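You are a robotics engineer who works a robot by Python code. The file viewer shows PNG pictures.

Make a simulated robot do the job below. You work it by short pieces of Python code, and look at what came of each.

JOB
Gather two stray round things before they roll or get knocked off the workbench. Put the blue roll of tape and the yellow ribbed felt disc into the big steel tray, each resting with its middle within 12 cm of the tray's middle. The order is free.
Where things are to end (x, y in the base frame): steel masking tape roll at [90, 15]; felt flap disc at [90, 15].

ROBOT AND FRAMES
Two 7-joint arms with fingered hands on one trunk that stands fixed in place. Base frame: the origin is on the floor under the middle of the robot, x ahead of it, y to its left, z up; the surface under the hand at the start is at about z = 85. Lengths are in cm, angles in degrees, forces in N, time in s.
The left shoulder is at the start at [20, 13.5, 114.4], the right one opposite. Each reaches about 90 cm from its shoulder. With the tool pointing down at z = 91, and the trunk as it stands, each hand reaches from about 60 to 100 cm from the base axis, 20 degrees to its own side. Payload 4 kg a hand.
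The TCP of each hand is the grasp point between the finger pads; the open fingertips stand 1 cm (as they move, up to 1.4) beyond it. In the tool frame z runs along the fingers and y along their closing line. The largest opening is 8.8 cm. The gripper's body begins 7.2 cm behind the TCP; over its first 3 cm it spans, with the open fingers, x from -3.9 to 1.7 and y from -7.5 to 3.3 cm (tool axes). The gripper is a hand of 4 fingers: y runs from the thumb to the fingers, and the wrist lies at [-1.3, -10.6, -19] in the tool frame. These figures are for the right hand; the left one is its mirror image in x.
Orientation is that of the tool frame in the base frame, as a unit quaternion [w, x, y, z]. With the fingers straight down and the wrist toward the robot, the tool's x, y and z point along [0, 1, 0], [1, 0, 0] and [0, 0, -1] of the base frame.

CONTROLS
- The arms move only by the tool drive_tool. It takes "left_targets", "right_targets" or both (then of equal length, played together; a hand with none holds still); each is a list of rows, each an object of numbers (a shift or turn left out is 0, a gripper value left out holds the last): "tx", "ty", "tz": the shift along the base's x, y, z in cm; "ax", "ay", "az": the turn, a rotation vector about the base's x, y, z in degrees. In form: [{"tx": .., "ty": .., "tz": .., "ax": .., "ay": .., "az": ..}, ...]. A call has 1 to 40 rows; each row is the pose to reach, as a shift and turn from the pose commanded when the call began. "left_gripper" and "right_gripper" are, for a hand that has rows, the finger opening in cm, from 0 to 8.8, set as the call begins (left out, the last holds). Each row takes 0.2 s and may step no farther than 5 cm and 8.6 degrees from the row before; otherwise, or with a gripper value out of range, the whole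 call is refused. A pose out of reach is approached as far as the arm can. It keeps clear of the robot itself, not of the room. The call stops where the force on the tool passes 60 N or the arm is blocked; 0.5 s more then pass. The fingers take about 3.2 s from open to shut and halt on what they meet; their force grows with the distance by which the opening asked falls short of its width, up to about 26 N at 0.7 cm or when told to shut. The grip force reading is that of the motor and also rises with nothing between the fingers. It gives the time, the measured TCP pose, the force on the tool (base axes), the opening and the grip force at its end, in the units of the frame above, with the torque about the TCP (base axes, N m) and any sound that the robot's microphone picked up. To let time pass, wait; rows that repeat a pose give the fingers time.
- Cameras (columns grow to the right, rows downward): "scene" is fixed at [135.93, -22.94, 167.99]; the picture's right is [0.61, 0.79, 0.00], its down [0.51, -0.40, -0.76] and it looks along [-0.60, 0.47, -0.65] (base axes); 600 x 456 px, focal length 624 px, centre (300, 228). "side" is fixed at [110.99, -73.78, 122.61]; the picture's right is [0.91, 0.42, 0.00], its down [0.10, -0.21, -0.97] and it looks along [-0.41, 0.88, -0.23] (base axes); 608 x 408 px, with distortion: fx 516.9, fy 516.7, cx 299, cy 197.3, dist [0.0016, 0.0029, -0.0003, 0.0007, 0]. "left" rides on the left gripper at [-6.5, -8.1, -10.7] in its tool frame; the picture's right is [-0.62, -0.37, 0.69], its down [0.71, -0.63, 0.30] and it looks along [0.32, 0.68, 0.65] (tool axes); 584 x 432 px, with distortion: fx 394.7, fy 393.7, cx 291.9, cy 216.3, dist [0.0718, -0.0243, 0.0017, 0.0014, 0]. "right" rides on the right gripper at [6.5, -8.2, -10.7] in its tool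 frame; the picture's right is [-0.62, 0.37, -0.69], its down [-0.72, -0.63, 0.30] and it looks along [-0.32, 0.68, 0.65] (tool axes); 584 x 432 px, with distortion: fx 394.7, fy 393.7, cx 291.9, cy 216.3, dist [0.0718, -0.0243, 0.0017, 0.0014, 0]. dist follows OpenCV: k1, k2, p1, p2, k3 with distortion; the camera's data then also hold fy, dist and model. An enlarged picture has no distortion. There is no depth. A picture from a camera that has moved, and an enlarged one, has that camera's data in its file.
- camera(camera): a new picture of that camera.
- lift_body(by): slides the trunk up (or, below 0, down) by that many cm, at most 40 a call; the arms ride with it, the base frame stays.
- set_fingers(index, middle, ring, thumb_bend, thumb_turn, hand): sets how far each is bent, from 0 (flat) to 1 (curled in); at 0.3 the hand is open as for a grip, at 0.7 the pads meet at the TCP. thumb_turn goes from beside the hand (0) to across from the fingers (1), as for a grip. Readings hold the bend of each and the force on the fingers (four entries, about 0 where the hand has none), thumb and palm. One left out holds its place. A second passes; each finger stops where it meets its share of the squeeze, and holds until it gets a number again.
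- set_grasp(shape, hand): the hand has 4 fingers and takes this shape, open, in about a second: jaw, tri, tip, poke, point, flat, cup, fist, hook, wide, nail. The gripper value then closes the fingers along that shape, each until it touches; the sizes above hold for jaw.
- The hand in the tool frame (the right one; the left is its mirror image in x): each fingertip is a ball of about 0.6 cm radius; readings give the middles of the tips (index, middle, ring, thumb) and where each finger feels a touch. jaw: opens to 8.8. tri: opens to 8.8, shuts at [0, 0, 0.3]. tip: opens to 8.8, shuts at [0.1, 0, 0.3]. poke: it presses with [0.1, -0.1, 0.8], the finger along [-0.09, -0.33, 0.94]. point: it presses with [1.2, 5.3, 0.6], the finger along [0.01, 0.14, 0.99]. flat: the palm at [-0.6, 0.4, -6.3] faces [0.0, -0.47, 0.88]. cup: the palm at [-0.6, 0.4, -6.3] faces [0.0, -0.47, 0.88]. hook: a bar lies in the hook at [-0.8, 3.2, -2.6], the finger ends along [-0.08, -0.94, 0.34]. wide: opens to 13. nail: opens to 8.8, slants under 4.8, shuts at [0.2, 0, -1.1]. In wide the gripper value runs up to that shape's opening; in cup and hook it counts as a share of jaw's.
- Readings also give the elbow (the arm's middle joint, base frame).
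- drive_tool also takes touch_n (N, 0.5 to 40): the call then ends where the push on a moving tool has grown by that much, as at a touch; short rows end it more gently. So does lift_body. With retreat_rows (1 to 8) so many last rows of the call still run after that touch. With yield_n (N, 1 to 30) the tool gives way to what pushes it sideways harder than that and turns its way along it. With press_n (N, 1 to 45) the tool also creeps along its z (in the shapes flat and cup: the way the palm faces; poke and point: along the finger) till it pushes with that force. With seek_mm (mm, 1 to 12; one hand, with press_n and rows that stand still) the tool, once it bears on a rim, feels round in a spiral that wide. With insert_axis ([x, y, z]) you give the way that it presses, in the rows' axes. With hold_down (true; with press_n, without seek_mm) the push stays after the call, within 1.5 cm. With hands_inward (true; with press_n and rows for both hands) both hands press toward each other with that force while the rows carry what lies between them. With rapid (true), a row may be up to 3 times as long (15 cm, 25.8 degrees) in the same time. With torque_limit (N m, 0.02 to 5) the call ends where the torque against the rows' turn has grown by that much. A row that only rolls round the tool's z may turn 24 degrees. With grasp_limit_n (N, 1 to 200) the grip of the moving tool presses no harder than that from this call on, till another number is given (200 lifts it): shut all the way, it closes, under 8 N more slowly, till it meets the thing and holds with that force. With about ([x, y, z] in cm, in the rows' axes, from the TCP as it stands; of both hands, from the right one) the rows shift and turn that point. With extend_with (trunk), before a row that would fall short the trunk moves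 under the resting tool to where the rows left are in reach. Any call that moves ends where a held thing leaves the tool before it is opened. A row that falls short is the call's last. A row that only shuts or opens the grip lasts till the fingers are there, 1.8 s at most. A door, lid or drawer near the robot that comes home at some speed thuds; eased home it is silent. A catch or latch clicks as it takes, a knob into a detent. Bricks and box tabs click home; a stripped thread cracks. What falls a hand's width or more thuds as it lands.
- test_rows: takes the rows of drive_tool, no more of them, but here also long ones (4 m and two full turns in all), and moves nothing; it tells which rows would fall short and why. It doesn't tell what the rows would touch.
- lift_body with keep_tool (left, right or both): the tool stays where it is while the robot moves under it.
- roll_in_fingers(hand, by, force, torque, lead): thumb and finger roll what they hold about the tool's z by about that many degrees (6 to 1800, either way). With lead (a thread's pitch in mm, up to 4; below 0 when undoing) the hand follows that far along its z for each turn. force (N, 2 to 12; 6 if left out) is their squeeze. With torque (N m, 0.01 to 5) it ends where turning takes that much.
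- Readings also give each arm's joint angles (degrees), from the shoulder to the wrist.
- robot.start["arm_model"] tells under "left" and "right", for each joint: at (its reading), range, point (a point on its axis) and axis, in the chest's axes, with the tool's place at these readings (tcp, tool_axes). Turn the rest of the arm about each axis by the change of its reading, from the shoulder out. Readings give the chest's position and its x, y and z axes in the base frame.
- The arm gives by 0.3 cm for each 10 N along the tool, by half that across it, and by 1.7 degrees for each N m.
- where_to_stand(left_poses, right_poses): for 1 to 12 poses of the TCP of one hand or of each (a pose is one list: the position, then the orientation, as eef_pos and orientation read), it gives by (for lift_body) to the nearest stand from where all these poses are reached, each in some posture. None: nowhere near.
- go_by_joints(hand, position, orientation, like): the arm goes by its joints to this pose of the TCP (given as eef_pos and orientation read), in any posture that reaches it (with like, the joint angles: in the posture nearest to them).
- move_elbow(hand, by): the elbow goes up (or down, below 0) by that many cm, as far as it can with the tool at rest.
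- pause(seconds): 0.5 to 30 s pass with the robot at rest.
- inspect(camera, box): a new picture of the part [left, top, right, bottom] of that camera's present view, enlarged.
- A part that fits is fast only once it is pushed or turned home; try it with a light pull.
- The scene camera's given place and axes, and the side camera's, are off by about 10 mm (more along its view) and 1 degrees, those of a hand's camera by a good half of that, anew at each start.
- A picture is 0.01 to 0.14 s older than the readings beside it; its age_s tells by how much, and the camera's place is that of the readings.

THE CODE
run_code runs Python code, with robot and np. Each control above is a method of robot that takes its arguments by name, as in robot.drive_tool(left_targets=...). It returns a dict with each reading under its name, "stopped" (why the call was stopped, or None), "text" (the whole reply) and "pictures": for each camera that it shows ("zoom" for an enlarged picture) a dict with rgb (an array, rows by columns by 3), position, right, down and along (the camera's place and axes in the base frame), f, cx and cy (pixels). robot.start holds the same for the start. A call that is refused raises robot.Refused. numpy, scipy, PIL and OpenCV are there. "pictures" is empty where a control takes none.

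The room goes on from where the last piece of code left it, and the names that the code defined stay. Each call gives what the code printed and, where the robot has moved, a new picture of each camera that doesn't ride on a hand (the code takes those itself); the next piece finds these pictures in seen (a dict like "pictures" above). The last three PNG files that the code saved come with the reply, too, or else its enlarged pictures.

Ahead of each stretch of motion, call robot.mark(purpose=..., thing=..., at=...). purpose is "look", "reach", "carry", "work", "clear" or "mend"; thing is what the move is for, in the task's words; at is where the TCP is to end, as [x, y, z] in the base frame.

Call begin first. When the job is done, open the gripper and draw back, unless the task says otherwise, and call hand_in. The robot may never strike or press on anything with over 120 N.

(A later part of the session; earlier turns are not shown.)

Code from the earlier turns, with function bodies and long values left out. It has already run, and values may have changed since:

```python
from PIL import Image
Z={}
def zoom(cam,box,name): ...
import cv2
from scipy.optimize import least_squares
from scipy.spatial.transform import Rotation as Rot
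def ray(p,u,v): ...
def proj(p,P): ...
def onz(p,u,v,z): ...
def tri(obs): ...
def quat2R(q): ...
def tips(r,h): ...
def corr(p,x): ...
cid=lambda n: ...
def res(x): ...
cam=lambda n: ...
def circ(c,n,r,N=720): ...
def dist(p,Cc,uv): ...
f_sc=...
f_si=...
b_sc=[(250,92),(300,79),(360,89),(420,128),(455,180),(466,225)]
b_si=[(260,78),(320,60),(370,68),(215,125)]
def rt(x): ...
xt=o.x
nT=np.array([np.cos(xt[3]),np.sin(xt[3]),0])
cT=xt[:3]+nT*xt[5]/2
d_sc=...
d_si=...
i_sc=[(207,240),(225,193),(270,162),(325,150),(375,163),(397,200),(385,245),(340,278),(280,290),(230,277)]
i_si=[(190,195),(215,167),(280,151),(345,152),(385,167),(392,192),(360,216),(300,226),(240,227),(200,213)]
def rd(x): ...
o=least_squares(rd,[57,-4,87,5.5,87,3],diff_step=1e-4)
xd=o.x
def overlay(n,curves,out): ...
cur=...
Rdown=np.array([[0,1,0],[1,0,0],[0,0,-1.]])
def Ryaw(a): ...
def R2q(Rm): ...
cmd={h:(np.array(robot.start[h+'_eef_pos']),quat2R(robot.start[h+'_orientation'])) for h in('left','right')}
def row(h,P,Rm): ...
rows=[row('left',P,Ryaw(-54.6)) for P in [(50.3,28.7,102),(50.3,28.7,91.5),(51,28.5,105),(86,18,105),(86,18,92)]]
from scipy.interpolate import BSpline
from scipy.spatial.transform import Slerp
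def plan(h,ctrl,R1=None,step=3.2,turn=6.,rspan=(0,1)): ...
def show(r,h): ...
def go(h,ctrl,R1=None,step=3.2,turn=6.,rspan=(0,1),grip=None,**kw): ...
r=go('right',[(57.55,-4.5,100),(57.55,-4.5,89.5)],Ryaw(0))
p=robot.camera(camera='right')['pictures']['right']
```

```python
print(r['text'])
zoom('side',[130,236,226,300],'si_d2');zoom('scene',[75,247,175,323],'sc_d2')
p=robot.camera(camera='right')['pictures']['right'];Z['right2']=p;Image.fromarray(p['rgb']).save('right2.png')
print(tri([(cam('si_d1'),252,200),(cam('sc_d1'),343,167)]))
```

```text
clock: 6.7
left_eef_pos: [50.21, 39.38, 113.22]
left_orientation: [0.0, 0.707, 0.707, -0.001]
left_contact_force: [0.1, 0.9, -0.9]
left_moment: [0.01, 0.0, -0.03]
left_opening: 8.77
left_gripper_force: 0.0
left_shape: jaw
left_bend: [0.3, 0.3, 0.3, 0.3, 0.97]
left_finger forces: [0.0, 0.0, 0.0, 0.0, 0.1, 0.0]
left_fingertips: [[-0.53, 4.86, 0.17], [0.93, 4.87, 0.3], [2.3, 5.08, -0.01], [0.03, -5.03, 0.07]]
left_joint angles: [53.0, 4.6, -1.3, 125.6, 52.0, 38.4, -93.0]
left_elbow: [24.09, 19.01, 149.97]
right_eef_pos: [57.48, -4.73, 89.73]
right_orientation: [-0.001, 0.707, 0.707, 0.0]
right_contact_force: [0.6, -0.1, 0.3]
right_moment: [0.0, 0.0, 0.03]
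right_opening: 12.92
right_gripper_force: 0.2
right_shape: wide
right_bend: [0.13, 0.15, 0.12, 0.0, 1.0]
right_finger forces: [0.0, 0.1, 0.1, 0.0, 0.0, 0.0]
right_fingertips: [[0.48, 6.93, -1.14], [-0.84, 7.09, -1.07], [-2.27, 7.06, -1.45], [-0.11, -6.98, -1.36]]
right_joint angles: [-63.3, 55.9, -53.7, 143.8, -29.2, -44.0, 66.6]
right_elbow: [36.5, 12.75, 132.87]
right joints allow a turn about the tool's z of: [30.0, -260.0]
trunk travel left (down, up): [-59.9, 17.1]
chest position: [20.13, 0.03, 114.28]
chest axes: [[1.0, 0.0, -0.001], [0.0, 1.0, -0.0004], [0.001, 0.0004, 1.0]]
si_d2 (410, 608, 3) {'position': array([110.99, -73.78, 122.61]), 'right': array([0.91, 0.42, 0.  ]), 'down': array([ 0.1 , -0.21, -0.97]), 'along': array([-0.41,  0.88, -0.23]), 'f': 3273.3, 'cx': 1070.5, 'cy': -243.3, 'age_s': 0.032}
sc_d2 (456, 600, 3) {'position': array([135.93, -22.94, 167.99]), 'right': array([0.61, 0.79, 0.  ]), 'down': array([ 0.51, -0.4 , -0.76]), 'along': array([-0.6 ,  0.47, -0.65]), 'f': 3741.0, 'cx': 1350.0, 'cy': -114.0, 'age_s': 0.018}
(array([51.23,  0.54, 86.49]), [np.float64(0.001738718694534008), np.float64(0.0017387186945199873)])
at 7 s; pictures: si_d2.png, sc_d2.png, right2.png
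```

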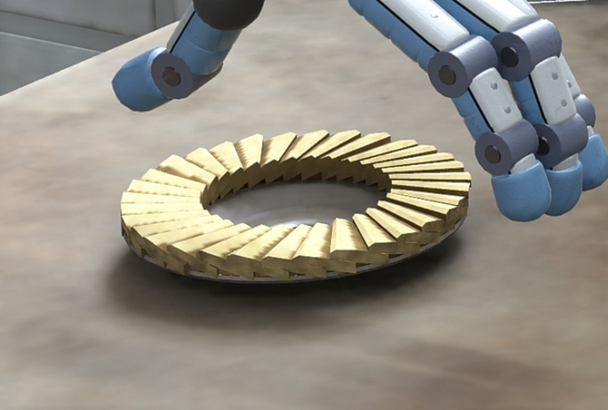

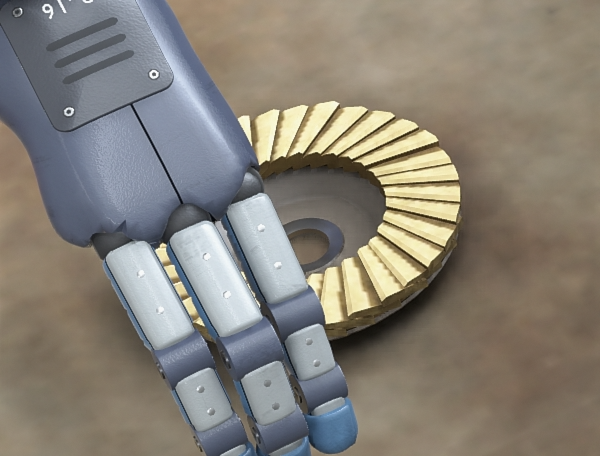

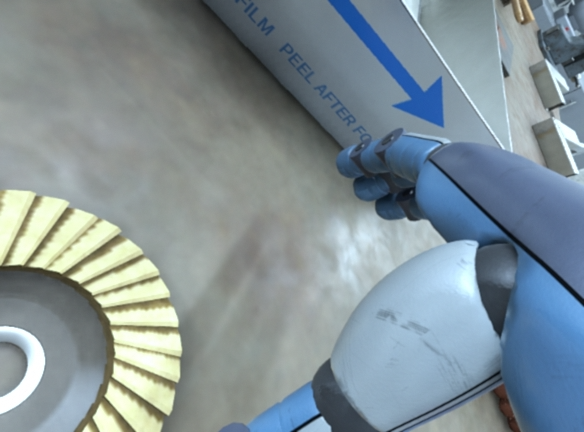

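```python
T1=tips(r,'right')
print(proj(cam('si_d2'),T1),proj(cam('sc_d1'),T1),proj(cam('right2'),T1))
d_si=[(122,200),(140,175),(190,152),(260,134),(327,130),(388,133),(436,147),(470,175),(466,200),(432,226),(390,245),(330,257),(270,259),(200,255),(140,232)]
i_si=[(201,197),(225,175),(275,160),(330,158),(372,166),(391,187),(370,208),(320,223),(260,226),(215,215)]
d_sc=[(277,110),(337,102),(393,112),(433,135),(458,182),(459,222),(435,268),(388,305),(345,320)]
i_sc=[(275,160),(320,153),(362,164),(385,200),(372,238),(338,266)]
d_r=[(33,191),(96,209),(146,254),(177,308),(181,355),(175,400),(162,428)]
i_r=[(10,265),(50,271),(88,292),(112,330),(114,370),(100,405),(83,428)]
def rd(x,w=1):
    F=circ(x[:3],[0,0,1],x[3]);I=circ([x[0],x[1],x[4]],[0,0,1],x[5])
    return np.r_[dist(cam('sc_d2'),F,d_sc),dist(cam('si_d2'),F,d_si),dist(cam('sc_d2'),I,i_sc),dist(cam('si_d2'),I,i_si),w*dist(cam('right2'),F,d_r),w*dist(cam('right2'),I,i_r)]
for w in(0,1):
    o=least_squares(rd,[51.3,.5,86.7,5.05,86.7,2.74],diff_step=1e-3,args=(w,));xd2=o.x;print(xd2,np.std(o.fun),rd(xd2)[-14:])
for yaw in (0,-15,-25,15):
    rows=[row('right',P,Ryaw(yaw)) for P in [(51.5,.8,89),(51.5,.8,85.8),(53,1,91),(60,2,98),(90,9,99),(90,9,86.3)]]
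    print(yaw,robot.test_rows(right_targets=rows)['text'])
print(robot.where_to_stand(right_poses=[[51.5,.8,85.8]+R2q(Ryaw(0)),[51.5,.8,95]+R2q(Ryaw(0)),[90,9,86]+R2q(Ryaw(0))])['text'])
```

```text
[[579.88 179.67]
 [556.65 199.81]
 [523.52 204.06]
 [144.08  96.91]] [[357.04 320.33]
 [329.64 338.25]
 [295.43 347.56]
 [207.62 135.7 ]] [[353.05 168.6 ]
 [368.75 188.39]
 [392.04 208.16]
 [202.74 546.24]]
[51.6   0.16 86.77  5.06 86.8   2.72] 1.5143410374100663 [-1.13 -4.42 -0.09 -2.71 -1.04 -1.26  2.53 -1.05 -1.25 -2.14 -3.5  -4.12
 -2.03  0.05]
[51.63  0.14 86.79  5.06 86.83  2.73] 1.7561692322532791 [-0.36 -3.32  1.27 -1.28  0.31 -0.03  3.65  0.02  0.32 -0.08 -1.28 -2.14
 -0.38  1.42]
0 right hand would fall short: row 1, 2, 3 (row 1: joint 4 at its end (1 is at the shoulder); short by 4.5 cm and 0.0 degrees; another posture of the arm reaches the last pose; with extend_with the robot looks for a place from which the rows are in reach)
right fingertips at the last pose, as now bent (base frame): [[96.9, 9.5, 87.6], [97.0, 8.1, 87.5], [97.0, 6.7, 87.8], [82.8, 9.0, 87.7]]
-15 every row is in reach
right fingertips at the last pose, as now bent (base frame): [[96.8, 7.7, 87.6], [96.5, 6.3, 87.5], [96.2, 4.9, 87.8], [83.0, 10.8, 87.7]]
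-25 every row is in reach
right fingertips at the last pose, as now bent (base frame): [[96.5, 6.5, 87.6], [96.0, 5.2, 87.5], [95.4, 3.9, 87.8], [83.5, 12.0, 87.7]]
15 right hand would fall short: row 1, 2, 3, 4 (row 1: joint 4 at its end (1 is at the shoulder); short by 5.0 cm and 10.0 degrees; another posture of the arm reaches the last pose; with extend_with the robot looks for a place from which the rows are in reach)
right fingertips at the last pose, as now bent (base frame): [[96.5, 11.3, 87.6], [97.0, 10.0, 87.5], [97.4, 8.6, 87.8], [83.0, 7.1, 87.7]]
by: -20.0
at 7 s; pictures: scene, side
```

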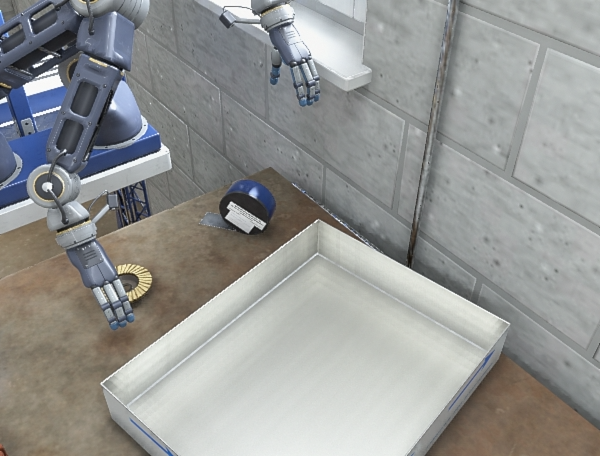

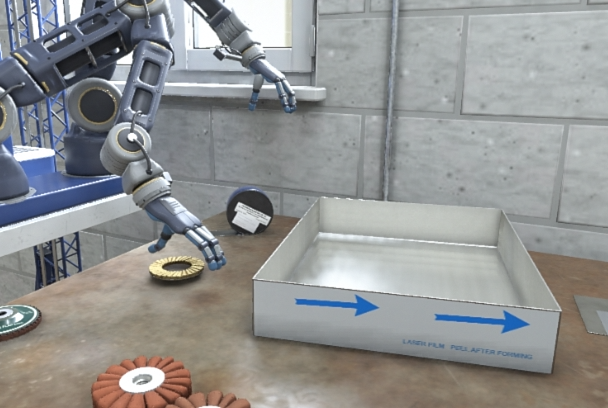

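```python
Rg=Ryaw(-22)
G=np.array([51.62,0.15,85.8])+Rg[:,0]*0.35
ctrl=[(G[0],G[1],89.5),(G[0],G[1],87.8)]
rows,Ps,_=plan('right',ctrl,Rg,step=2,turn=4.5)
t=robot.test_rows(right_targets=rows)['text'];print(len(rows),t)
if t.startswith('every'):
    robot.mark(purpose='reach',thing='yellow ribbed felt disc',at=G.tolist())
    r=go('right',ctrl,Rg,step=2,turn=4.5)
    cur=[circ(xd2[:3],[0,0,1],xd2[3]),circ([xd2[0],xd2[1],xd2[4]],[0,0,1],xd2[5])]
    Z['right3']=robot.camera(camera='right')['pictures']['right']
    overlay('right3',cur,'right3.png')
    zoom('side',[120,220,240,300],'si_d3')
```

```text
8 every row is in reach
right fingertips at the last pose, as now bent (base frame): [[58.3, -1.7, 89.1], [57.9, -3.0, 89.0], [57.4, -4.3, 89.3], [45.1, 3.1, 89.2]]
stopped None t 9.4
  eef_pos [51.79, 0.5, 88.03]
  orientation [0.002, 0.829, 0.56, -0.001]
  contact_force [-0.1, -0.8, -0.1]
  moment [0.04, 0.0, 0.0]
  opening 12.92
  gripper_force 0.0
  finger forces [0.0, 0.1, 0.0, 0.0, 0.0, 0.1]
  fingertips [[0.48, 6.93, -1.14], [-0.84, 7.09, -1.07], [-2.27, 7.06, -1.45], [-0.11, -6.98, -1.36]]
  joint angles [-66.7, 46.5, -30.7, 144.4, 32.3, -24.3, 37.5]
  elbow [32.96, 11.69, 136.81]
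  tips base [[58.4, -1.64, 89.18], [58.05, -2.92, 89.12], [57.49, -4.24, 89.5], [45.27, 3.01, 89.38]] chest [20.13, 0.03, 114.25]
si_d3 (410, 608, 3) {'position': array([110.99, -73.78, 122.61]), 'right': array([0.91, 0.42, 0.  ]), 'down': array([ 0.1 , -0.21, -0.97]), 'along': array([-0.41,  0.88, -0.23]), 'f': 2618.2, 'cx': 906.9, 'cy': -113.1, 'age_s': 0.021}
at 9 s; pictures: scene, side, right3.png, si_d3.png
```

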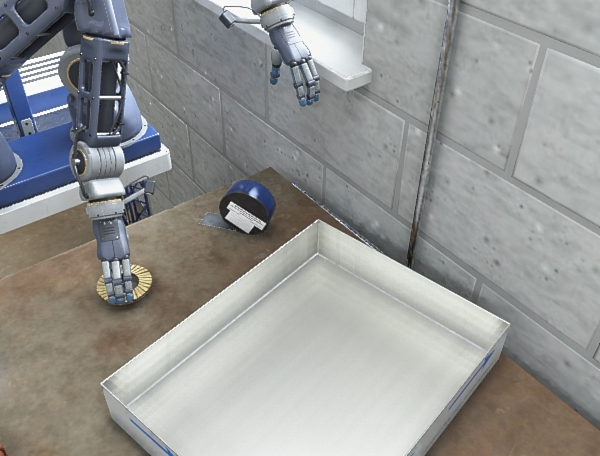

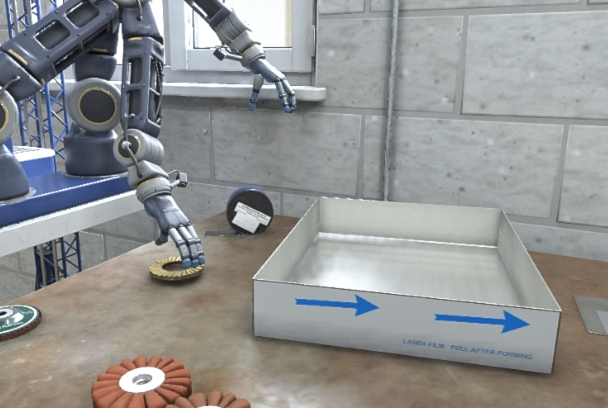

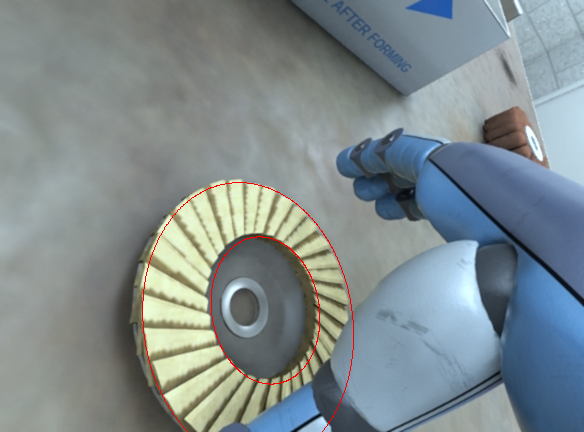

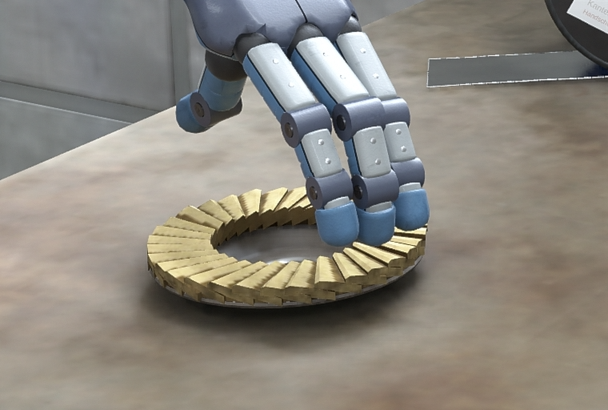

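```python
r=go('right',[(G[0],G[1]+.05,85.55)],step=.8)
if r['stopped'] is None:
    r=robot.drive_tool(right_targets=[{'tz':0}]*2,right_gripper=8.5,grasp_limit_n=10);show(r,'right');print(r['text'])
Z['right4']=robot.camera(camera='right')['pictures']['right']
overlay('right4',cur,'right4.png')
zoom('side',[120,220,240,300],'si_d4')
```

```text
stopped None t 10.5
  eef_pos [51.81, 0.47, 85.61]
  orientation [0.002, 0.828, 0.56, -0.001]
  contact_force [-0.5, -0.1, 0.0]
  moment [0.02, -0.01, 0.0]
  opening 12.92
  gripper_force 0.1
  finger forces [0.0, 0.0, 0.1, 0.0, 0.1, 0.0]
  fingertips [[0.48, 6.93, -1.14], [-0.84, 7.09, -1.07], [-2.27, 7.06, -1.45], [-0.11, -6.98, -1.36]]
  joint angles [-64.0, 50.6, -27.3, 143.1, 31.6, -27.5, 40.0]
  elbow [34.5, 12.58, 134.83]
  tips base [[58.42, -1.66, 86.76], [58.08, -2.94, 86.7], [57.52, -4.26, 87.08], [45.29, 2.97, 86.96]] chest [20.13, 0.04, 114.25]
stopped stopped in row 2 (right hand): the held thing left the tool; the commanded pose is now the measured one t 11.8
  eef_pos [51.7, 0.49, 85.75]
  orientation [0.002, 0.828, 0.56, 0.0]
  contact_force [0.9, -0.5, 1.9]
  moment [-0.02, -0.05, 0.02]
  opening 10.22
  gripper_force 8.9
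  finger forces [4.9, 0.0, 0.0, 0.0, 4.0, 0.1]
  fingertips [[0.48, 5.15, 0.07], [-0.91, 5.32, 0.06], [-2.25, 5.03, -0.02], [0.02, -5.73, -0.3]]
  joint angles [-64.1, 50.6, -27.4, 143.1, 31.6, -27.5, 39.9]
  elbow [34.5, 12.58, 134.83]
  tips base [[56.66, -0.98, 85.7], [56.3, -2.34, 85.71], [55.53, -3.47, 85.79], [46.39, 2.64, 86.03]] chest [20.12, 0.03, 114.25]
  >> right_touch: [[0.45, 4.72, -1.03], -, -, [0.01, -5.14, -1.18]]
clock: 11.8
left_eef_pos: [50.2, 39.39, 113.22]
left_orientation: [0.0, 0.707, 0.707, -0.001]
left_contact_force: [-1.1, -0.5, 0.1]
left_mean force: [-0.28, 0.1, 0.03]
left_moment: [-0.02, 0.0, 0.0]
left_opening: 8.77
left_gripper_force: 0.0
left_shape: jaw
left_bend: [0.3, 0.3, 0.3, 0.3, 0.97]
left_finger forces: [0.0, 0.0, 0.1, 0.0, 0.0, 0.0]
left_fingertips: [[-0.53, 4.86, 0.17], [0.93, 4.87, 0.3], [2.3, 5.08, -0.01], [0.03, -5.03, 0.07]]
left_joint angles: [52.9, 4.6, -1.3, 125.6, 51.9, 38.5, -93.0]
left_elbow: [24.09, 19.01, 149.97]
right_eef_pos: [51.7, 0.49, 85.75]
right_orientation: [0.002, 0.828, 0.56, 0.0]
right_contact_force: [0.9, -0.5, 1.9]
right_mean force: [0.64, -0.33, 0.8]
right_moment: [-0.02, -0.05, 0.02]
right_opening: 10.22
right_gripper_force: 8.9
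right_shape: wide
right_bend: [0.29, 0.28, 0.3, 0.0, 1.0]
right_finger forces: [4.9, 0.0, 0.0, 0.0, 4.0, 0.1]
right_fingertips: [[0.48, 5.15, 0.07], [-0.91, 5.32, 0.06], [-2.25, 5.03, -0.02], [0.02, -5.73, -0.3]]
right_touch: [[0.45, 4.72, -1.03], -, -, [0.01, -5.14, -1.18]]
right_joint angles: [-64.1, 50.6, -27.4, 143.1, 31.6, -27.5, 39.9]
right_elbow: [34.5, 12.58, 134.83]
right joints allow a turn about the tool's z of: [0.0, -10.0]
trunk travel left (down, up): [-59.9, 17.1]
chest position: [20.12, 0.03, 114.25]
chest axes: [[1.0, 0.0, -0.0009], [0.0, 1.0, -0.0004], [0.0009, 0.0004, 1.0]]
stopped in row 2 (right hand): the held thing left the tool; the commanded pose is now the measured one
si_d4 (410, 608, 3) {'position': array([110.99, -73.78, 122.61]), 'right': array([0.91, 0.42, 0.  ]), 'down': array([ 0.1 , -0.21, -0.97]), 'along': array([-0.41,  0.88, -0.23]), 'f': 2618.2, 'cx': 906.9, 'cy': -113.1, 'age_s': 0.041}
at 12 s; pictures: scene, side, right4.png, si_d4.png
```

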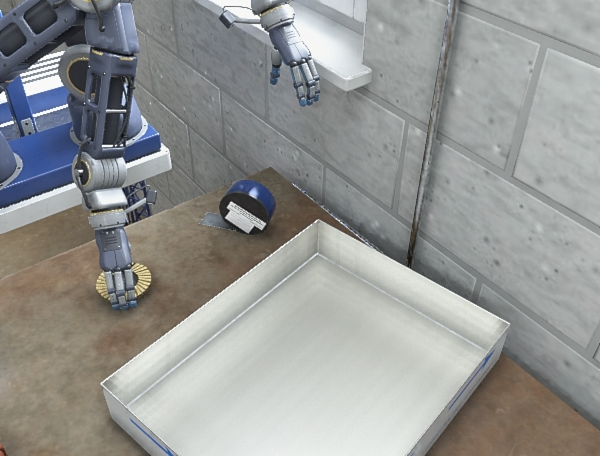

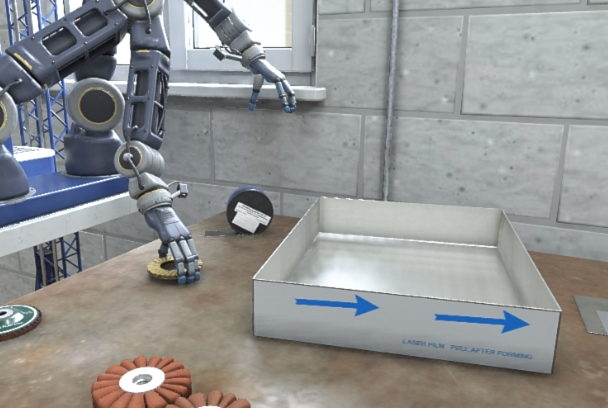

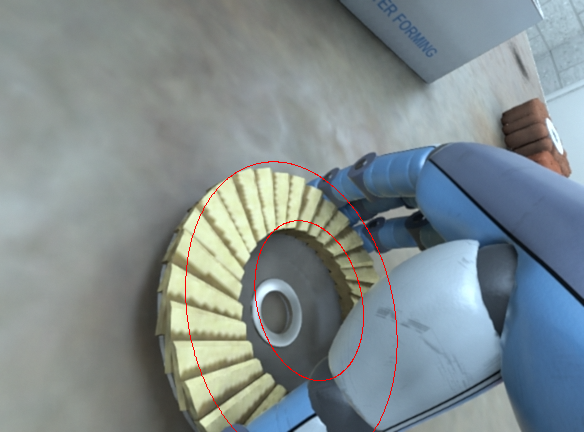

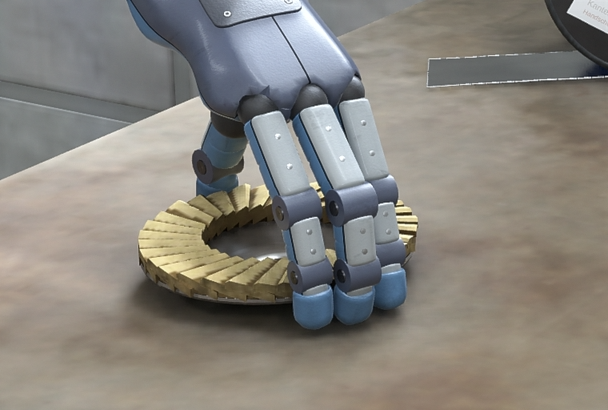

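```python
cmd['right']=(np.array(r['right_eef_pos']),quat2R(r['right_orientation']))
zoom('right',[270,130,440,280],'right_5')
zoom('scene',[85,255,165,320],'sc_d5')
d_r=[(255,168),(290,172),(320,190),(350,220),(373,255),(222,182),(195,210),(178,240),(169,275),(167,330),(175,372),(192,410)]
i_r=[(290,229),(262,240),(247,270),(243,305),(252,345),(275,380),(320,240),(345,272)]
def rd(x):
    n=[x[3],x[4],1]
    return np.r_[dist(cam('right4'),circ(x[:3],n,5.06),d_r),dist(cam('right4'),circ(x[:3],n,2.73),i_r)]
o=least_squares(lambda y:rd(y-10),np.array([51.3,.5,86.8,0,0])+10,diff_step=1e-4);x=o.x-10;print(x,o.fun)
print('in tool',(x[:3]-cmd['right'][0])@cmd['right'][1])
```

```text
right_5 (436, 584, 3) {'position': array([46.67,  9.71, 96.52]), 'right': array([ 0.11, -0.71,  0.69]), 'down': array([-0.85, -0.43, -0.31]), 'along': array([ 0.52, -0.56, -0.65]), 'f': 1148.1, 'cx': 110.7, 'cy': 251.0, 'age_s': 0.039}
sc_d5 (456, 600, 3) {'position': array([135.93, -22.94, 167.99]), 'right': array([0.61, 0.79, 0.  ]), 'down': array([ 0.51, -0.4 , -0.76]), 'along': array([-0.6 ,  0.47, -0.65]), 'f': 4374.0, 'cx': 1527.7, 'cy': -189.4, 'age_s': 0.028}
[51.06  0.54 86.92  0.02  0.01] [-0.98 -0.82  1.21  1.27 -0.23  1.06  1.78 -0.   -0.41 -1.47 -1.53  0.85
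 -0.49 -0.89  1.02  0.49  0.39  0.63 -0.7   0.  ]
in tool [-0.2  -0.61 -1.17]
at 12 s; pictures: right_5.png, sc_d5.png
```

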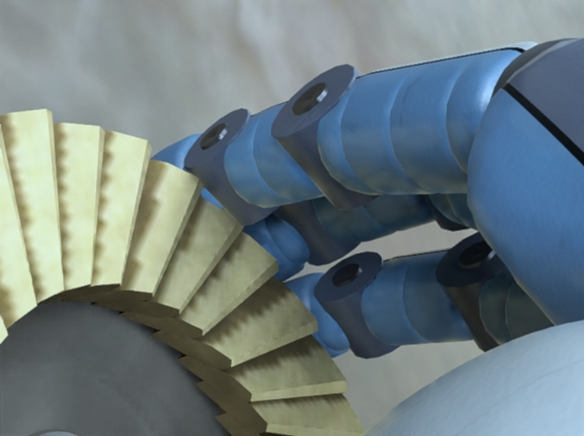

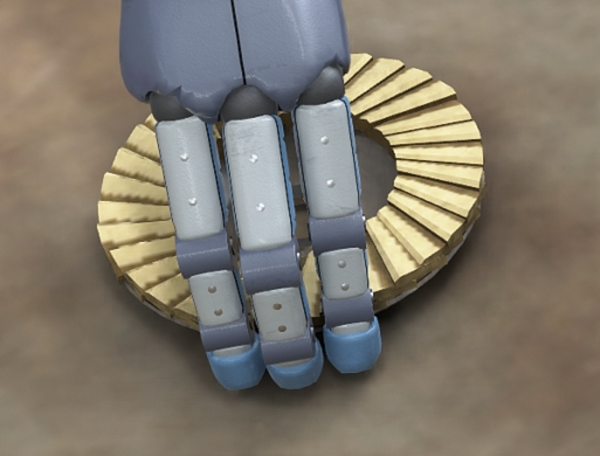

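```python
r=robot.drive_tool(right_targets=[{'tz':0}],right_gripper=8.0,grasp_limit_n=12);show(r,'right')
```

```text
stopped None t 12.5
  eef_pos [51.76, 0.45, 85.91]
  orientation [0.003, 0.828, 0.56, 0.0]
  contact_force [-1.1, 0.2, 5.7]
  moment [0.07, -0.12, 0.02]
  opening 9.42
  gripper_force 11.7
  finger forces [13.9, 3.0, 1.5, 0.0, 19.1, 0.0]
  fingertips [[0.55, 5.39, 0.06], [-0.89, 5.04, 0.3], [-2.35, 4.84, 0.01], [0.08, -5.62, -0.15]]
  joint angles [-64.3, 50.3, -27.6, 143.3, 31.7, -27.5, 39.8]
  elbow [34.31, 12.44, 134.8]
  tips base [[56.97, -1.05, 85.87], [56.11, -2.25, 85.64], [55.38, -3.53, 85.93], [46.57, 2.62, 86.03]] chest [20.11, 0.04, 114.25]
  >> right_touch: [[0.56, 4.66, -0.81], [-0.86, 4.79, -0.21], [-2.23, 4.51, -0.43], [0.11, -5.09, -1.01]]
at 13 s; pictures: scene, side
```

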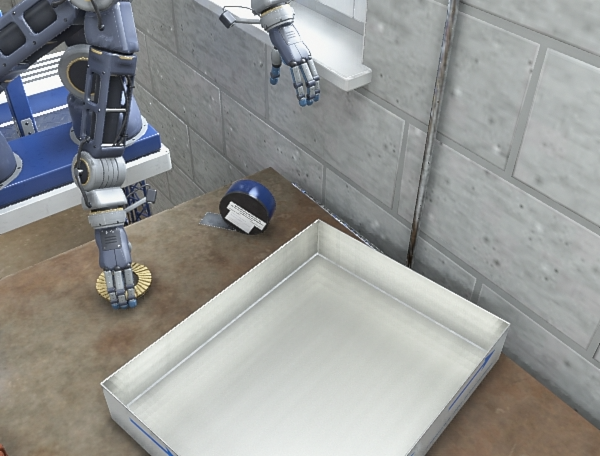

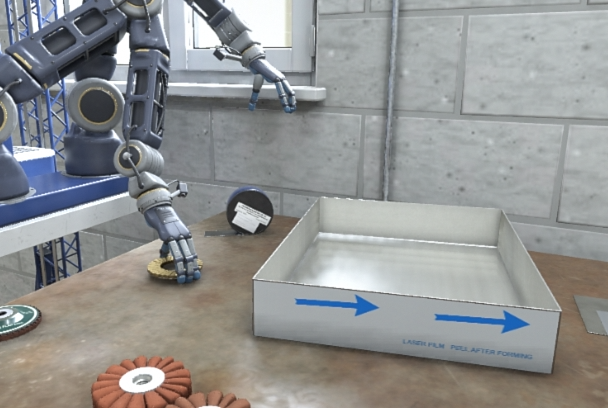

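```python
robot.mark(purpose='carry',thing='yellow ribbed felt disc',at=[90.3,9.0,86.1])
ctrl=[(51.7,.5,88.5),(53.5,1.2,91)]
rows,Ps,_=plan('right',ctrl,Rg,step=1.3)
t=robot.test_rows(right_targets=rows)['text'];print(len(rows),t)
if t.startswith('every'):
    r=go('right',ctrl,Rg,step=1.3)
    Z['right6']=robot.camera(camera='right')['pictures']['right'];Image.fromarray(Z['right6']['rgb']).save('right6.png')
    zoom('side',[125,195,245,275],'si_d6')
```

```text
7 every row is in reach
right fingertips at the last pose, as now bent (base frame): [[58.8, -0.3, 90.9], [57.9, -1.6, 90.6], [57.3, -2.8, 90.8], [48.4, 3.3, 91.1]]
stopped None t 14.4
  eef_pos [53.58, 1.1, 90.94]
  orientation [0.003, 0.828, 0.561, -0.001]
  contact_force [-0.3, 0.0, -0.5]
  moment [0.0, -0.02, 0.0]
  opening 9.43
  gripper_force 12.0
  finger forces [13.4, 3.5, 2.0, 0.2, 18.7, 0.1]
  fingertips [[0.56, 5.25, 0.11], [-0.89, 5.04, 0.3], [-2.35, 4.84, 0.01], [0.08, -5.62, -0.15]]
  joint angles [-68.6, 41.4, -35.3, 142.1, 38.1, -18.0, 27.4]
  elbow [31.65, 9.97, 139.57]
  tips base [[58.66, -0.33, 90.85], [57.93, -1.6, 90.66], [57.2, -2.88, 90.96], [48.39, 3.26, 91.07]] chest [20.13, 0.03, 114.25]
  >> right_touch: [[0.61, 4.75, -0.52], [-0.92, 4.66, -0.14], [-2.07, 4.45, -0.3], [0.15, -5.15, -0.94]]
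si_d6 (410, 608, 3) {'position': array([110.99, -73.78, 122.61]), 'right': array([0.91, 0.42, 0.  ]), 'down': array([ 0.1 , -0.21, -0.97]), 'along': array([-0.41,  0.88, -0.23]), 'f': 2616.4, 'cx': 881.2, 'cy': 13.7, 'age_s': 0.021}
at 14 s; pictures: scene, side, right6.png, si_d6.png
```

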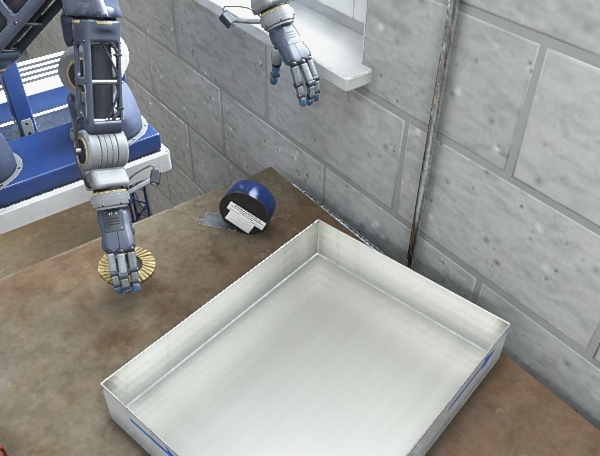

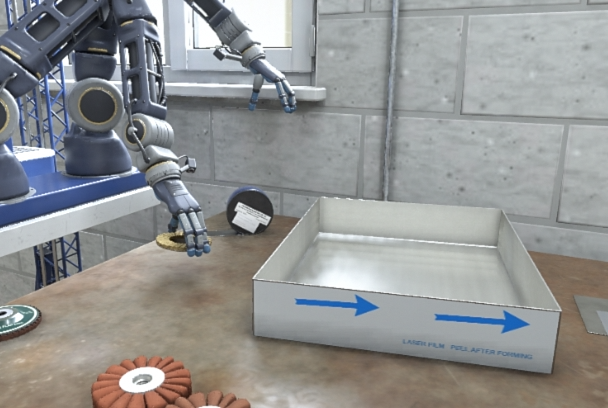

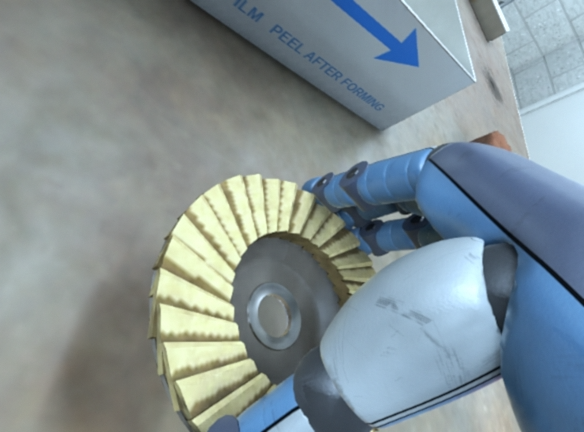

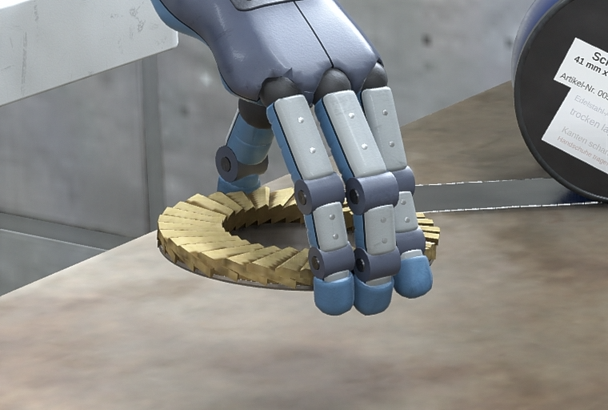

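```python
ctrl=[(59,2.5,99.5),(74,6,100),(90.5,9,99.5),(90.5,9,88.2)]
rows,Ps,_=plan('right',ctrl,Ryaw(0),step=3)
t=robot.test_rows(right_targets=rows)['text'];print(len(rows),t);print(Ps)
if t.startswith('every'):
    robot.mark(purpose='carry',thing='yellow ribbed felt disc',at=[90.5,9.0,86.3])
    r=go('right',ctrl,Ryaw(0),step=3)
    if r['stopped'] is None:
        r=go('right',[(90.5,9,85.9)],step=.3,touch_n=2.5)
    Z['right7']=robot.camera(camera='right')['pictures']['right'];Image.fromarray(Z['right7']['rgb']).save('right7.png')
    zoom('scene',[220,320,360,430],'sc_d7')
```

```text
19 every row is in reach
right fingertips at the last pose, as now bent (base frame): [[95.9, 9.5, 88.0], [95.6, 8.0, 87.8], [95.5, 6.6, 88.0], [85.0, 9.0, 88.3]]
[[53.97  1.31 91.7 ]
 [54.96  1.54 93.06]
 [56.6   1.93 94.97]
 [58.78  2.44 96.93]
 [61.26  3.03 98.45]
 [64.    3.67 99.42]
 [66.87  4.34 99.76]
 [69.77  4.99 99.83]
 [72.68  5.62 99.87]
 [75.59  6.22 99.87]
 [78.51  6.8  99.84]
 [81.43  7.35 99.77]
 [84.34  7.88 99.48]
 [86.98  8.36 98.25]
 [88.89  8.71 96.02]
 [89.96  8.9  93.26]
 [90.38  8.98 90.75]
 [90.49  9.   89.05]
 [90.5   9.   88.2 ]]
stopped None t 18.7
  eef_pos [90.6, 9.0, 88.14]
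  orientation [0.0, 0.708, 0.706, 0.001]
  contact_force [-0.2, 0.1, -1.5]
  moment [0.05, -0.02, 0.02]
  opening 9.59
  gripper_force 11.6
  finger forces [13.0, 2.5, 2.4, 0.0, 17.1, 0.1]
  fingertips [[0.49, 5.12, 0.15], [-0.91, 5.01, 0.24], [-2.33, 4.82, 0.06], [0.11, -5.7, -0.2]]
  joint angles [-33.2, 74.6, -32.7, 54.7, 33.5, 22.4, 5.6]
  elbow [51.0, 4.44, 120.55]
  tips base [[95.72, 9.48, 88.0], [95.61, 8.08, 87.91], [95.41, 6.66, 88.08], [84.9, 9.13, 88.33]] chest [20.19, -0.03, 114.36]
  >> right_touch: [[0.49, 4.58, -0.85], [-0.84, 4.69, -0.07], [-2.25, 4.54, -0.27], [0.12, -5.12, -1.04]]
stopped stopped in row 10 (right hand): the force on the tool changed by as much as was asked; the commanded pose now lies on the row's line, as far along as the tool got t 21.1
  eef_pos [90.62, 9.04, 86.4]
  orientation [0.0, 0.709, 0.705, 0.003]
  contact_force [-0.1, 0.9, 3.3]
  moment [0.02, -0.03, -0.01]
  opening 8.95
  gripper_force 11.8
  finger forces [14.8, 2.4, 2.3, 0.0, 17.7, 0.0]
  fingertips [[0.69, 5.17, 0.15], [-0.93, 4.85, 0.31], [-2.33, 4.82, 0.06], [-0.11, -5.91, -0.25]]
  joint angles [-32.7, 76.7, -32.5, 53.2, 33.5, 21.6, 6.2]
  elbow [51.14, 4.31, 119.56]
  tips base [[95.79, 9.7, 86.27], [95.47, 8.08, 86.11], [95.43, 6.68, 86.35], [84.71, 8.96, 86.62]] chest [20.18, -0.03, 114.37]
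  >> right_touch: [[0.58, 4.48, -0.68], [-0.9, 4.63, -0.02], [-2.24, 4.43, -0.22], [-0.05, -5.32, -0.91]]
sc_d7 (456, 600, 3) {'position': array([135.93, -22.94, 167.99]), 'right': array([0.61, 0.79, 0.  ]), 'down': array([ 0.51, -0.4 , -0.76]), 'along': array([-0.6 ,  0.47, -0.65]), 'f': 2584.7, 'cx': 341.5, 'cy': -381.4, 'age_s': 0.02}
at 21 s; pictures: scene, side, right7.png, sc_d7.png
```

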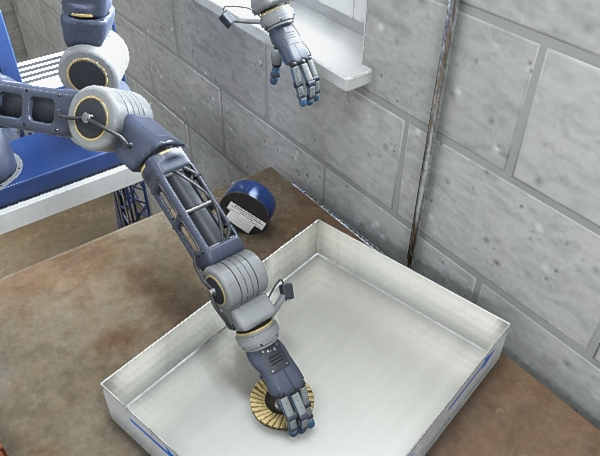

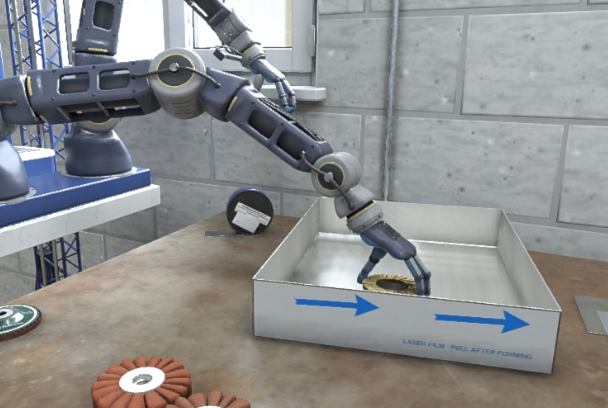

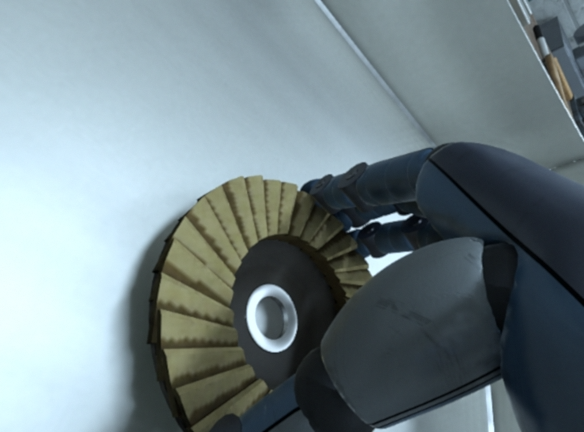

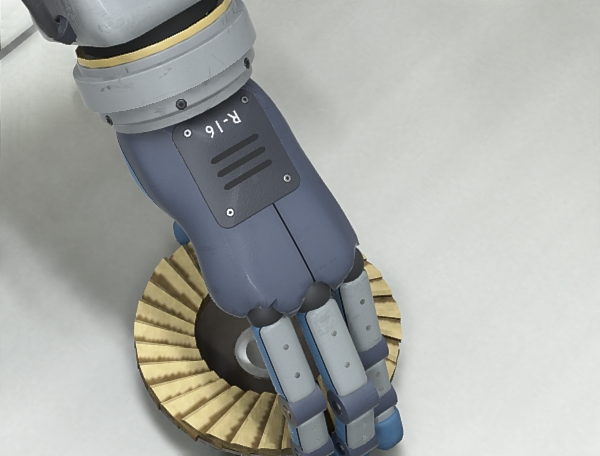

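```python
robot.mark(purpose='clear',thing='yellow ribbed felt disc',at=[68,-22,108])
r=robot.drive_tool(right_targets=[{'tz':0}],right_gripper=12.6);show(r,'right')
ctrl=[(90.5,9,102),(68,-22,108)]
rows,Ps,_=plan('right',ctrl,Ryaw(-8),step=4)
t=robot.test_rows(right_targets=rows)['text'];print(len(rows),t)
if t.startswith('every') and max(r['right_finger forces'])<.6:
    r=go('right',ctrl,Ryaw(-8),step=4)
    zoom('scene',[232,362,332,438],'sc_d8')
    zoom('scene',[190,165,300,250],'sc_tape2');zoom('side',[195,175,295,250],'si_tape2')
    curT=[circ(xt[:3],nT,xt[4]),circ(xt[:3]+nT*xt[5],nT,xt[4])]
    overlay('sc_tape2',curT,'sc_tape2.png');overlay('si_tape2',curT,'si_tape2.png')
```

```text
stopped None t 22.5
  eef_pos [90.69, 8.98, 86.34]
  orientation [-0.001, 0.708, 0.706, 0.001]
  contact_force [-0.8, -0.3, -0.2]
  moment [0.06, 0.0, 0.01]
  opening 12.72
  gripper_force 0.0
  finger forces [0.0, 0.0, 0.0, 0.1, 0.1, 0.0]
  fingertips [[0.48, 6.71, -1.12], [-0.87, 6.86, -1.06], [-2.4, 6.88, -1.31], [0.0, -6.98, -1.1]]
  joint angles [-32.7, 76.8, -32.5, 53.2, 33.5, 21.7, 6.2]
  elbow [51.3, 4.47, 119.43]
  tips base [[97.4, 9.44, 87.46], [97.55, 8.09, 87.4], [97.56, 6.56, 87.64], [83.71, 9.0, 87.44]] chest [20.19, -0.03, 114.36]
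15 every row is in reach
right fingertips at the last pose, as now bent (base frame): [[74.8, -22.5, 109.0], [74.7, -23.9, 108.9], [74.5, -25.3, 109.2], [61.0, -21.2, 109.1]]
stopped None t 25.9
  eef_pos [67.97, -22.18, 108.02]
  orientation [0.002, 0.751, 0.66, -0.003]
  contact_force [-0.9, 0.8, 0.8]
  moment [0.02, -0.02, 0.0]
  opening 12.71
  gripper_force 0.0
  finger forces [0.1, 0.0, 0.0, 0.0, 0.0, 0.1]
  fingertips [[0.48, 6.71, -1.12], [-0.87, 6.86, -1.06], [-2.4, 6.88, -1.31], [0.0, -6.98, -1.1]]
  joint angles [11.3, 16.3, -1.8, 120.6, 28.8, 7.1, -33.0]
  elbow [33.61, -16.14, 147.96]
  tips base [[74.69, -22.56, 109.13], [74.66, -23.92, 109.08], [74.49, -25.43, 109.34], [61.05, -21.28, 109.13]] chest [20.15, -0.07, 114.37]
sc_d8 (456, 600, 3) {'position': array([135.93, -22.94, 167.99]), 'right': array([0.61, 0.79, 0.  ]), 'down': array([ 0.51, -0.4 , -0.76]), 'along': array([-0.6 ,  0.47, -0.65]), 'f': 3741.0, 'cx': 408.0, 'cy': -804.0, 'age_s': 0.044}
sc_tape2 (456, 600, 3) {'position': array([135.93, -22.94, 167.99]), 'right': array([0.61, 0.79, 0.  ]), 'down': array([ 0.51, -0.4 , -0.76]), 'along': array([-0.6 ,  0.47, -0.65]), 'f': 3344.9, 'cx': 595.1, 'cy': 338.0, 'age_s': 0.044}
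si_tape2 (410, 608, 3) {'position': array([110.99, -73.78, 122.61]), 'right': array([0.91, 0.42, 0.  ]), 'down': array([ 0.1 , -0.21, -0.97]), 'along': array([-0.41,  0.88, -0.23]), 'f': 2821.4, 'cx': 598.6, 'cy': 121.6, 'age_s': 0.024}
at 26 s; pictures: scene, side, sc_d8.png, sc_tape2.png, si_tape2.png
```

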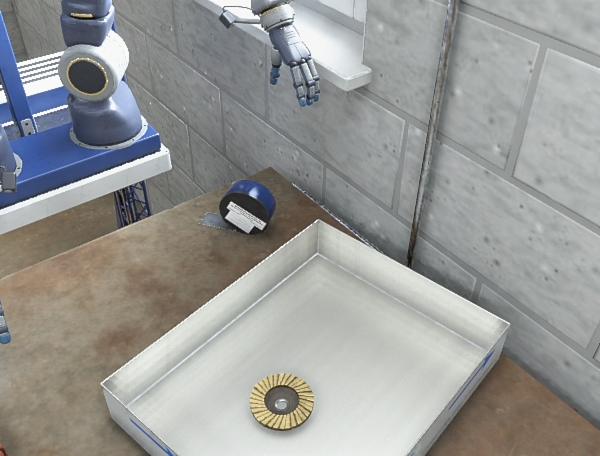

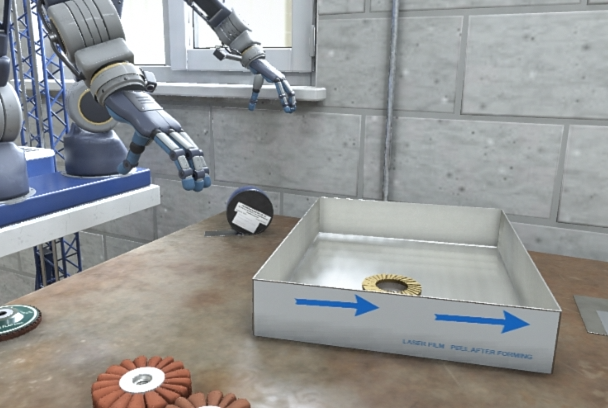

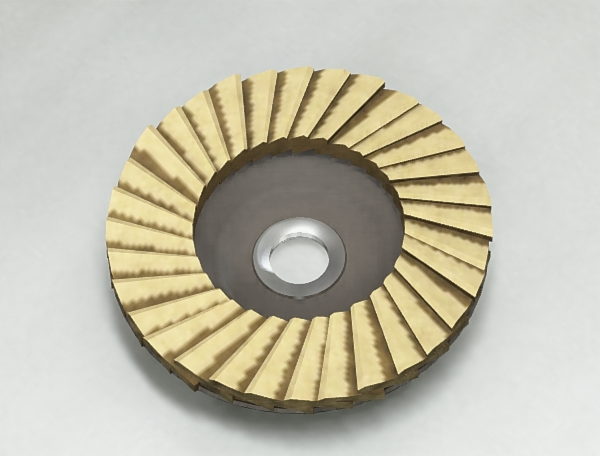

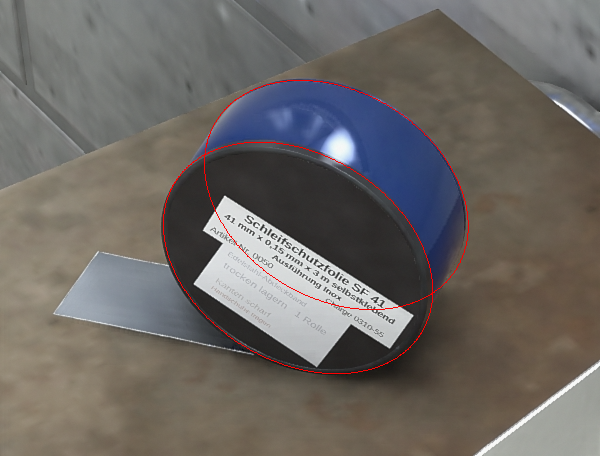

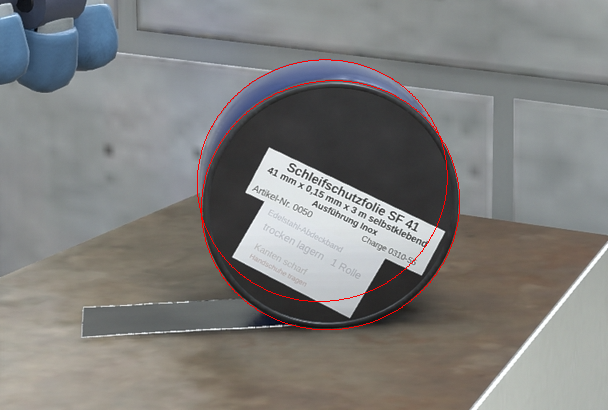

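```python
print('disc',onz(cam('sc_d8'),299,228,87.1))
def onplane(p,u,v,P,n):
    o,d=ray(p,u,v);return o+d*((P-o)@n)/(d@n)
lt=cam('left_t')
fr=[(471,112),(482,82),(520,56),(580,41)];bk=[(434,312),(450,298),(500,291),(570,294),(460,338),(520,365),(575,382)];inn=[(500,325),(520,314),(570,312),(520,346),(570,368)]
def rr(x):
    return np.r_[dist(lt,circ(xt[:3]+nT*x[0],nT,xt[4]),fr),dist(lt,circ(xt[:3]+nT*x[1],nT,x[2]),bk),dist(lt,circ(xt[:3]+nT*x[1],nT,x[3]),inn)]
o=least_squares(lambda y:rr(y-10),np.array([0,4.2,5.3,3.8])+10,diff_step=1e-3);print(o.x-10,o.fun)
x=o.x-10
overlay('left_t',[circ(xt[:3]+nT*x[0],nT,xt[4]),circ(xt[:3]+nT*x[1],nT,x[2]),circ(xt[:3]+nT*x[1],nT,x[3])],'lt.png')
RL=Ryaw(np.degrees(xt[3])-180)
ctrl=[(50.2,28.6,107),(50.2,28.6,99)]
rows,Ps,_=plan('left',ctrl,RL,step=3,turn=6.5,rspan=(.03,1))
t=robot.test_rows(left_targets=rows);print({k:v for k,v in t.items() if k!='pictures'},len(rows))
zoom('side',[60,0,360,200],'si_win')
```

```text
disc [89.88  8.36 87.1 ]
[-0.77  3.84  5.56  4.46] [-22.48 -13.05  -7.05  -2.01  -1.19  -1.66   0.08   4.36   1.28   0.82
   1.77  -1.56  -0.47   3.14   1.43   1.6 ]
{'stopped': None, 'text': 'every row is in reach\nleft fingertips at the last pose, as now bent (base frame): [[52.5, 24.3, 98.8], [53.7, 25.0, 98.7], [54.8, 25.8, 99.0], [47.1, 32.6, 98.9]]', 'every row is in reach': '', 'left fingertips at the last pose, as now bent (base frame)': [[52.5, 24.3, 98.8], [53.7, 25.0, 98.7], [54.8, 25.8, 99.0], [47.1, 32.6, 98.9]]} 12
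si_win (410, 608, 3) {'position': array([110.99, -73.78, 122.61]), 'right': array([0.91, 0.42, 0.  ]), 'down': array([ 0.1 , -0.21, -0.97]), 'along': array([-0.41,  0.88, -0.23]), 'f': 1047.3, 'cx': 484.3, 'cy': 401.8, 'age_s': 0.024}
at 26 s; pictures: scene, side, lt.png, si_win.png
```

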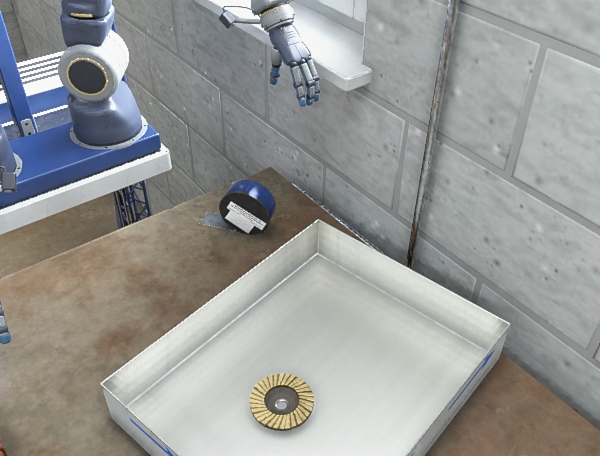

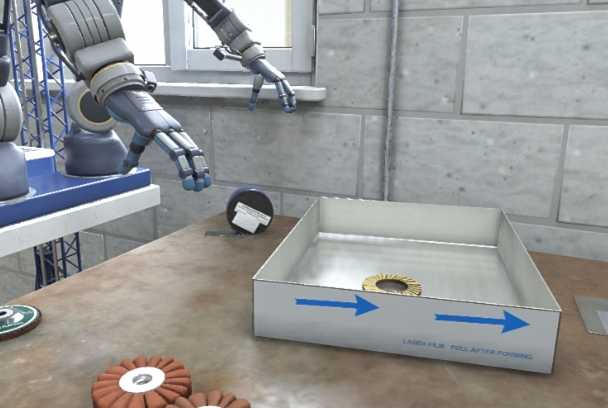

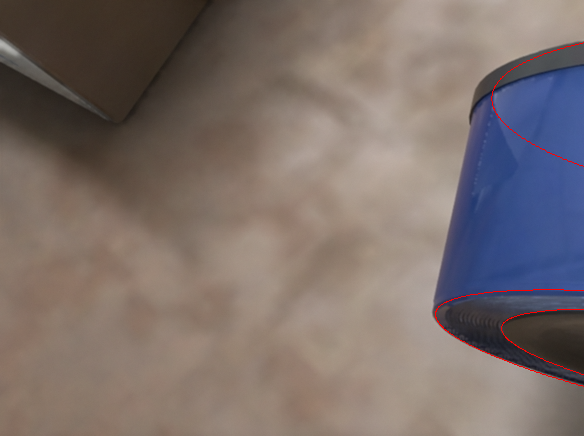

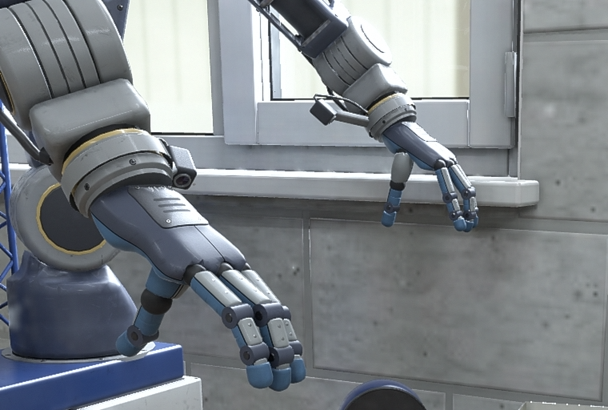

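```python
zoom('scene',[300,40,400,116],'sc_sill');zoom('side',[255,60,355,127],'si_sill')
zoom('side',[150,0,290,94],'si_wr')
```

```text
sc_sill (456, 600, 3) {'position': array([135.93, -22.94, 167.99]), 'right': array([0.61, 0.79, 0.  ]), 'down': array([ 0.51, -0.4 , -0.76]), 'along': array([-0.6 ,  0.47, -0.65]), 'f': 3741.0, 'cx': 0.0, 'cy': 1128.0, 'age_s': 0.044}
si_sill (410, 608, 3) {'position': array([110.99, -73.78, 122.61]), 'right': array([0.91, 0.42, 0.  ]), 'down': array([ 0.1 , -0.21, -0.97]), 'along': array([-0.41,  0.88, -0.23]), 'f': 3143.5, 'cx': 267.5, 'cy': 836.1, 'age_s': 0.024}
si_wr (410, 608, 3) {'position': array([110.99, -73.78, 122.61]), 'right': array([0.91, 0.42, 0.  ]), 'down': array([ 0.1 , -0.21, -0.97]), 'along': array([-0.41,  0.88, -0.23]), 'f': 2244.6, 'cx': 646.9, 'cy': 857.3, 'age_s': 0.024}
at 26 s; pictures: sc_sill.png, si_sill.png, si_wr.png
```

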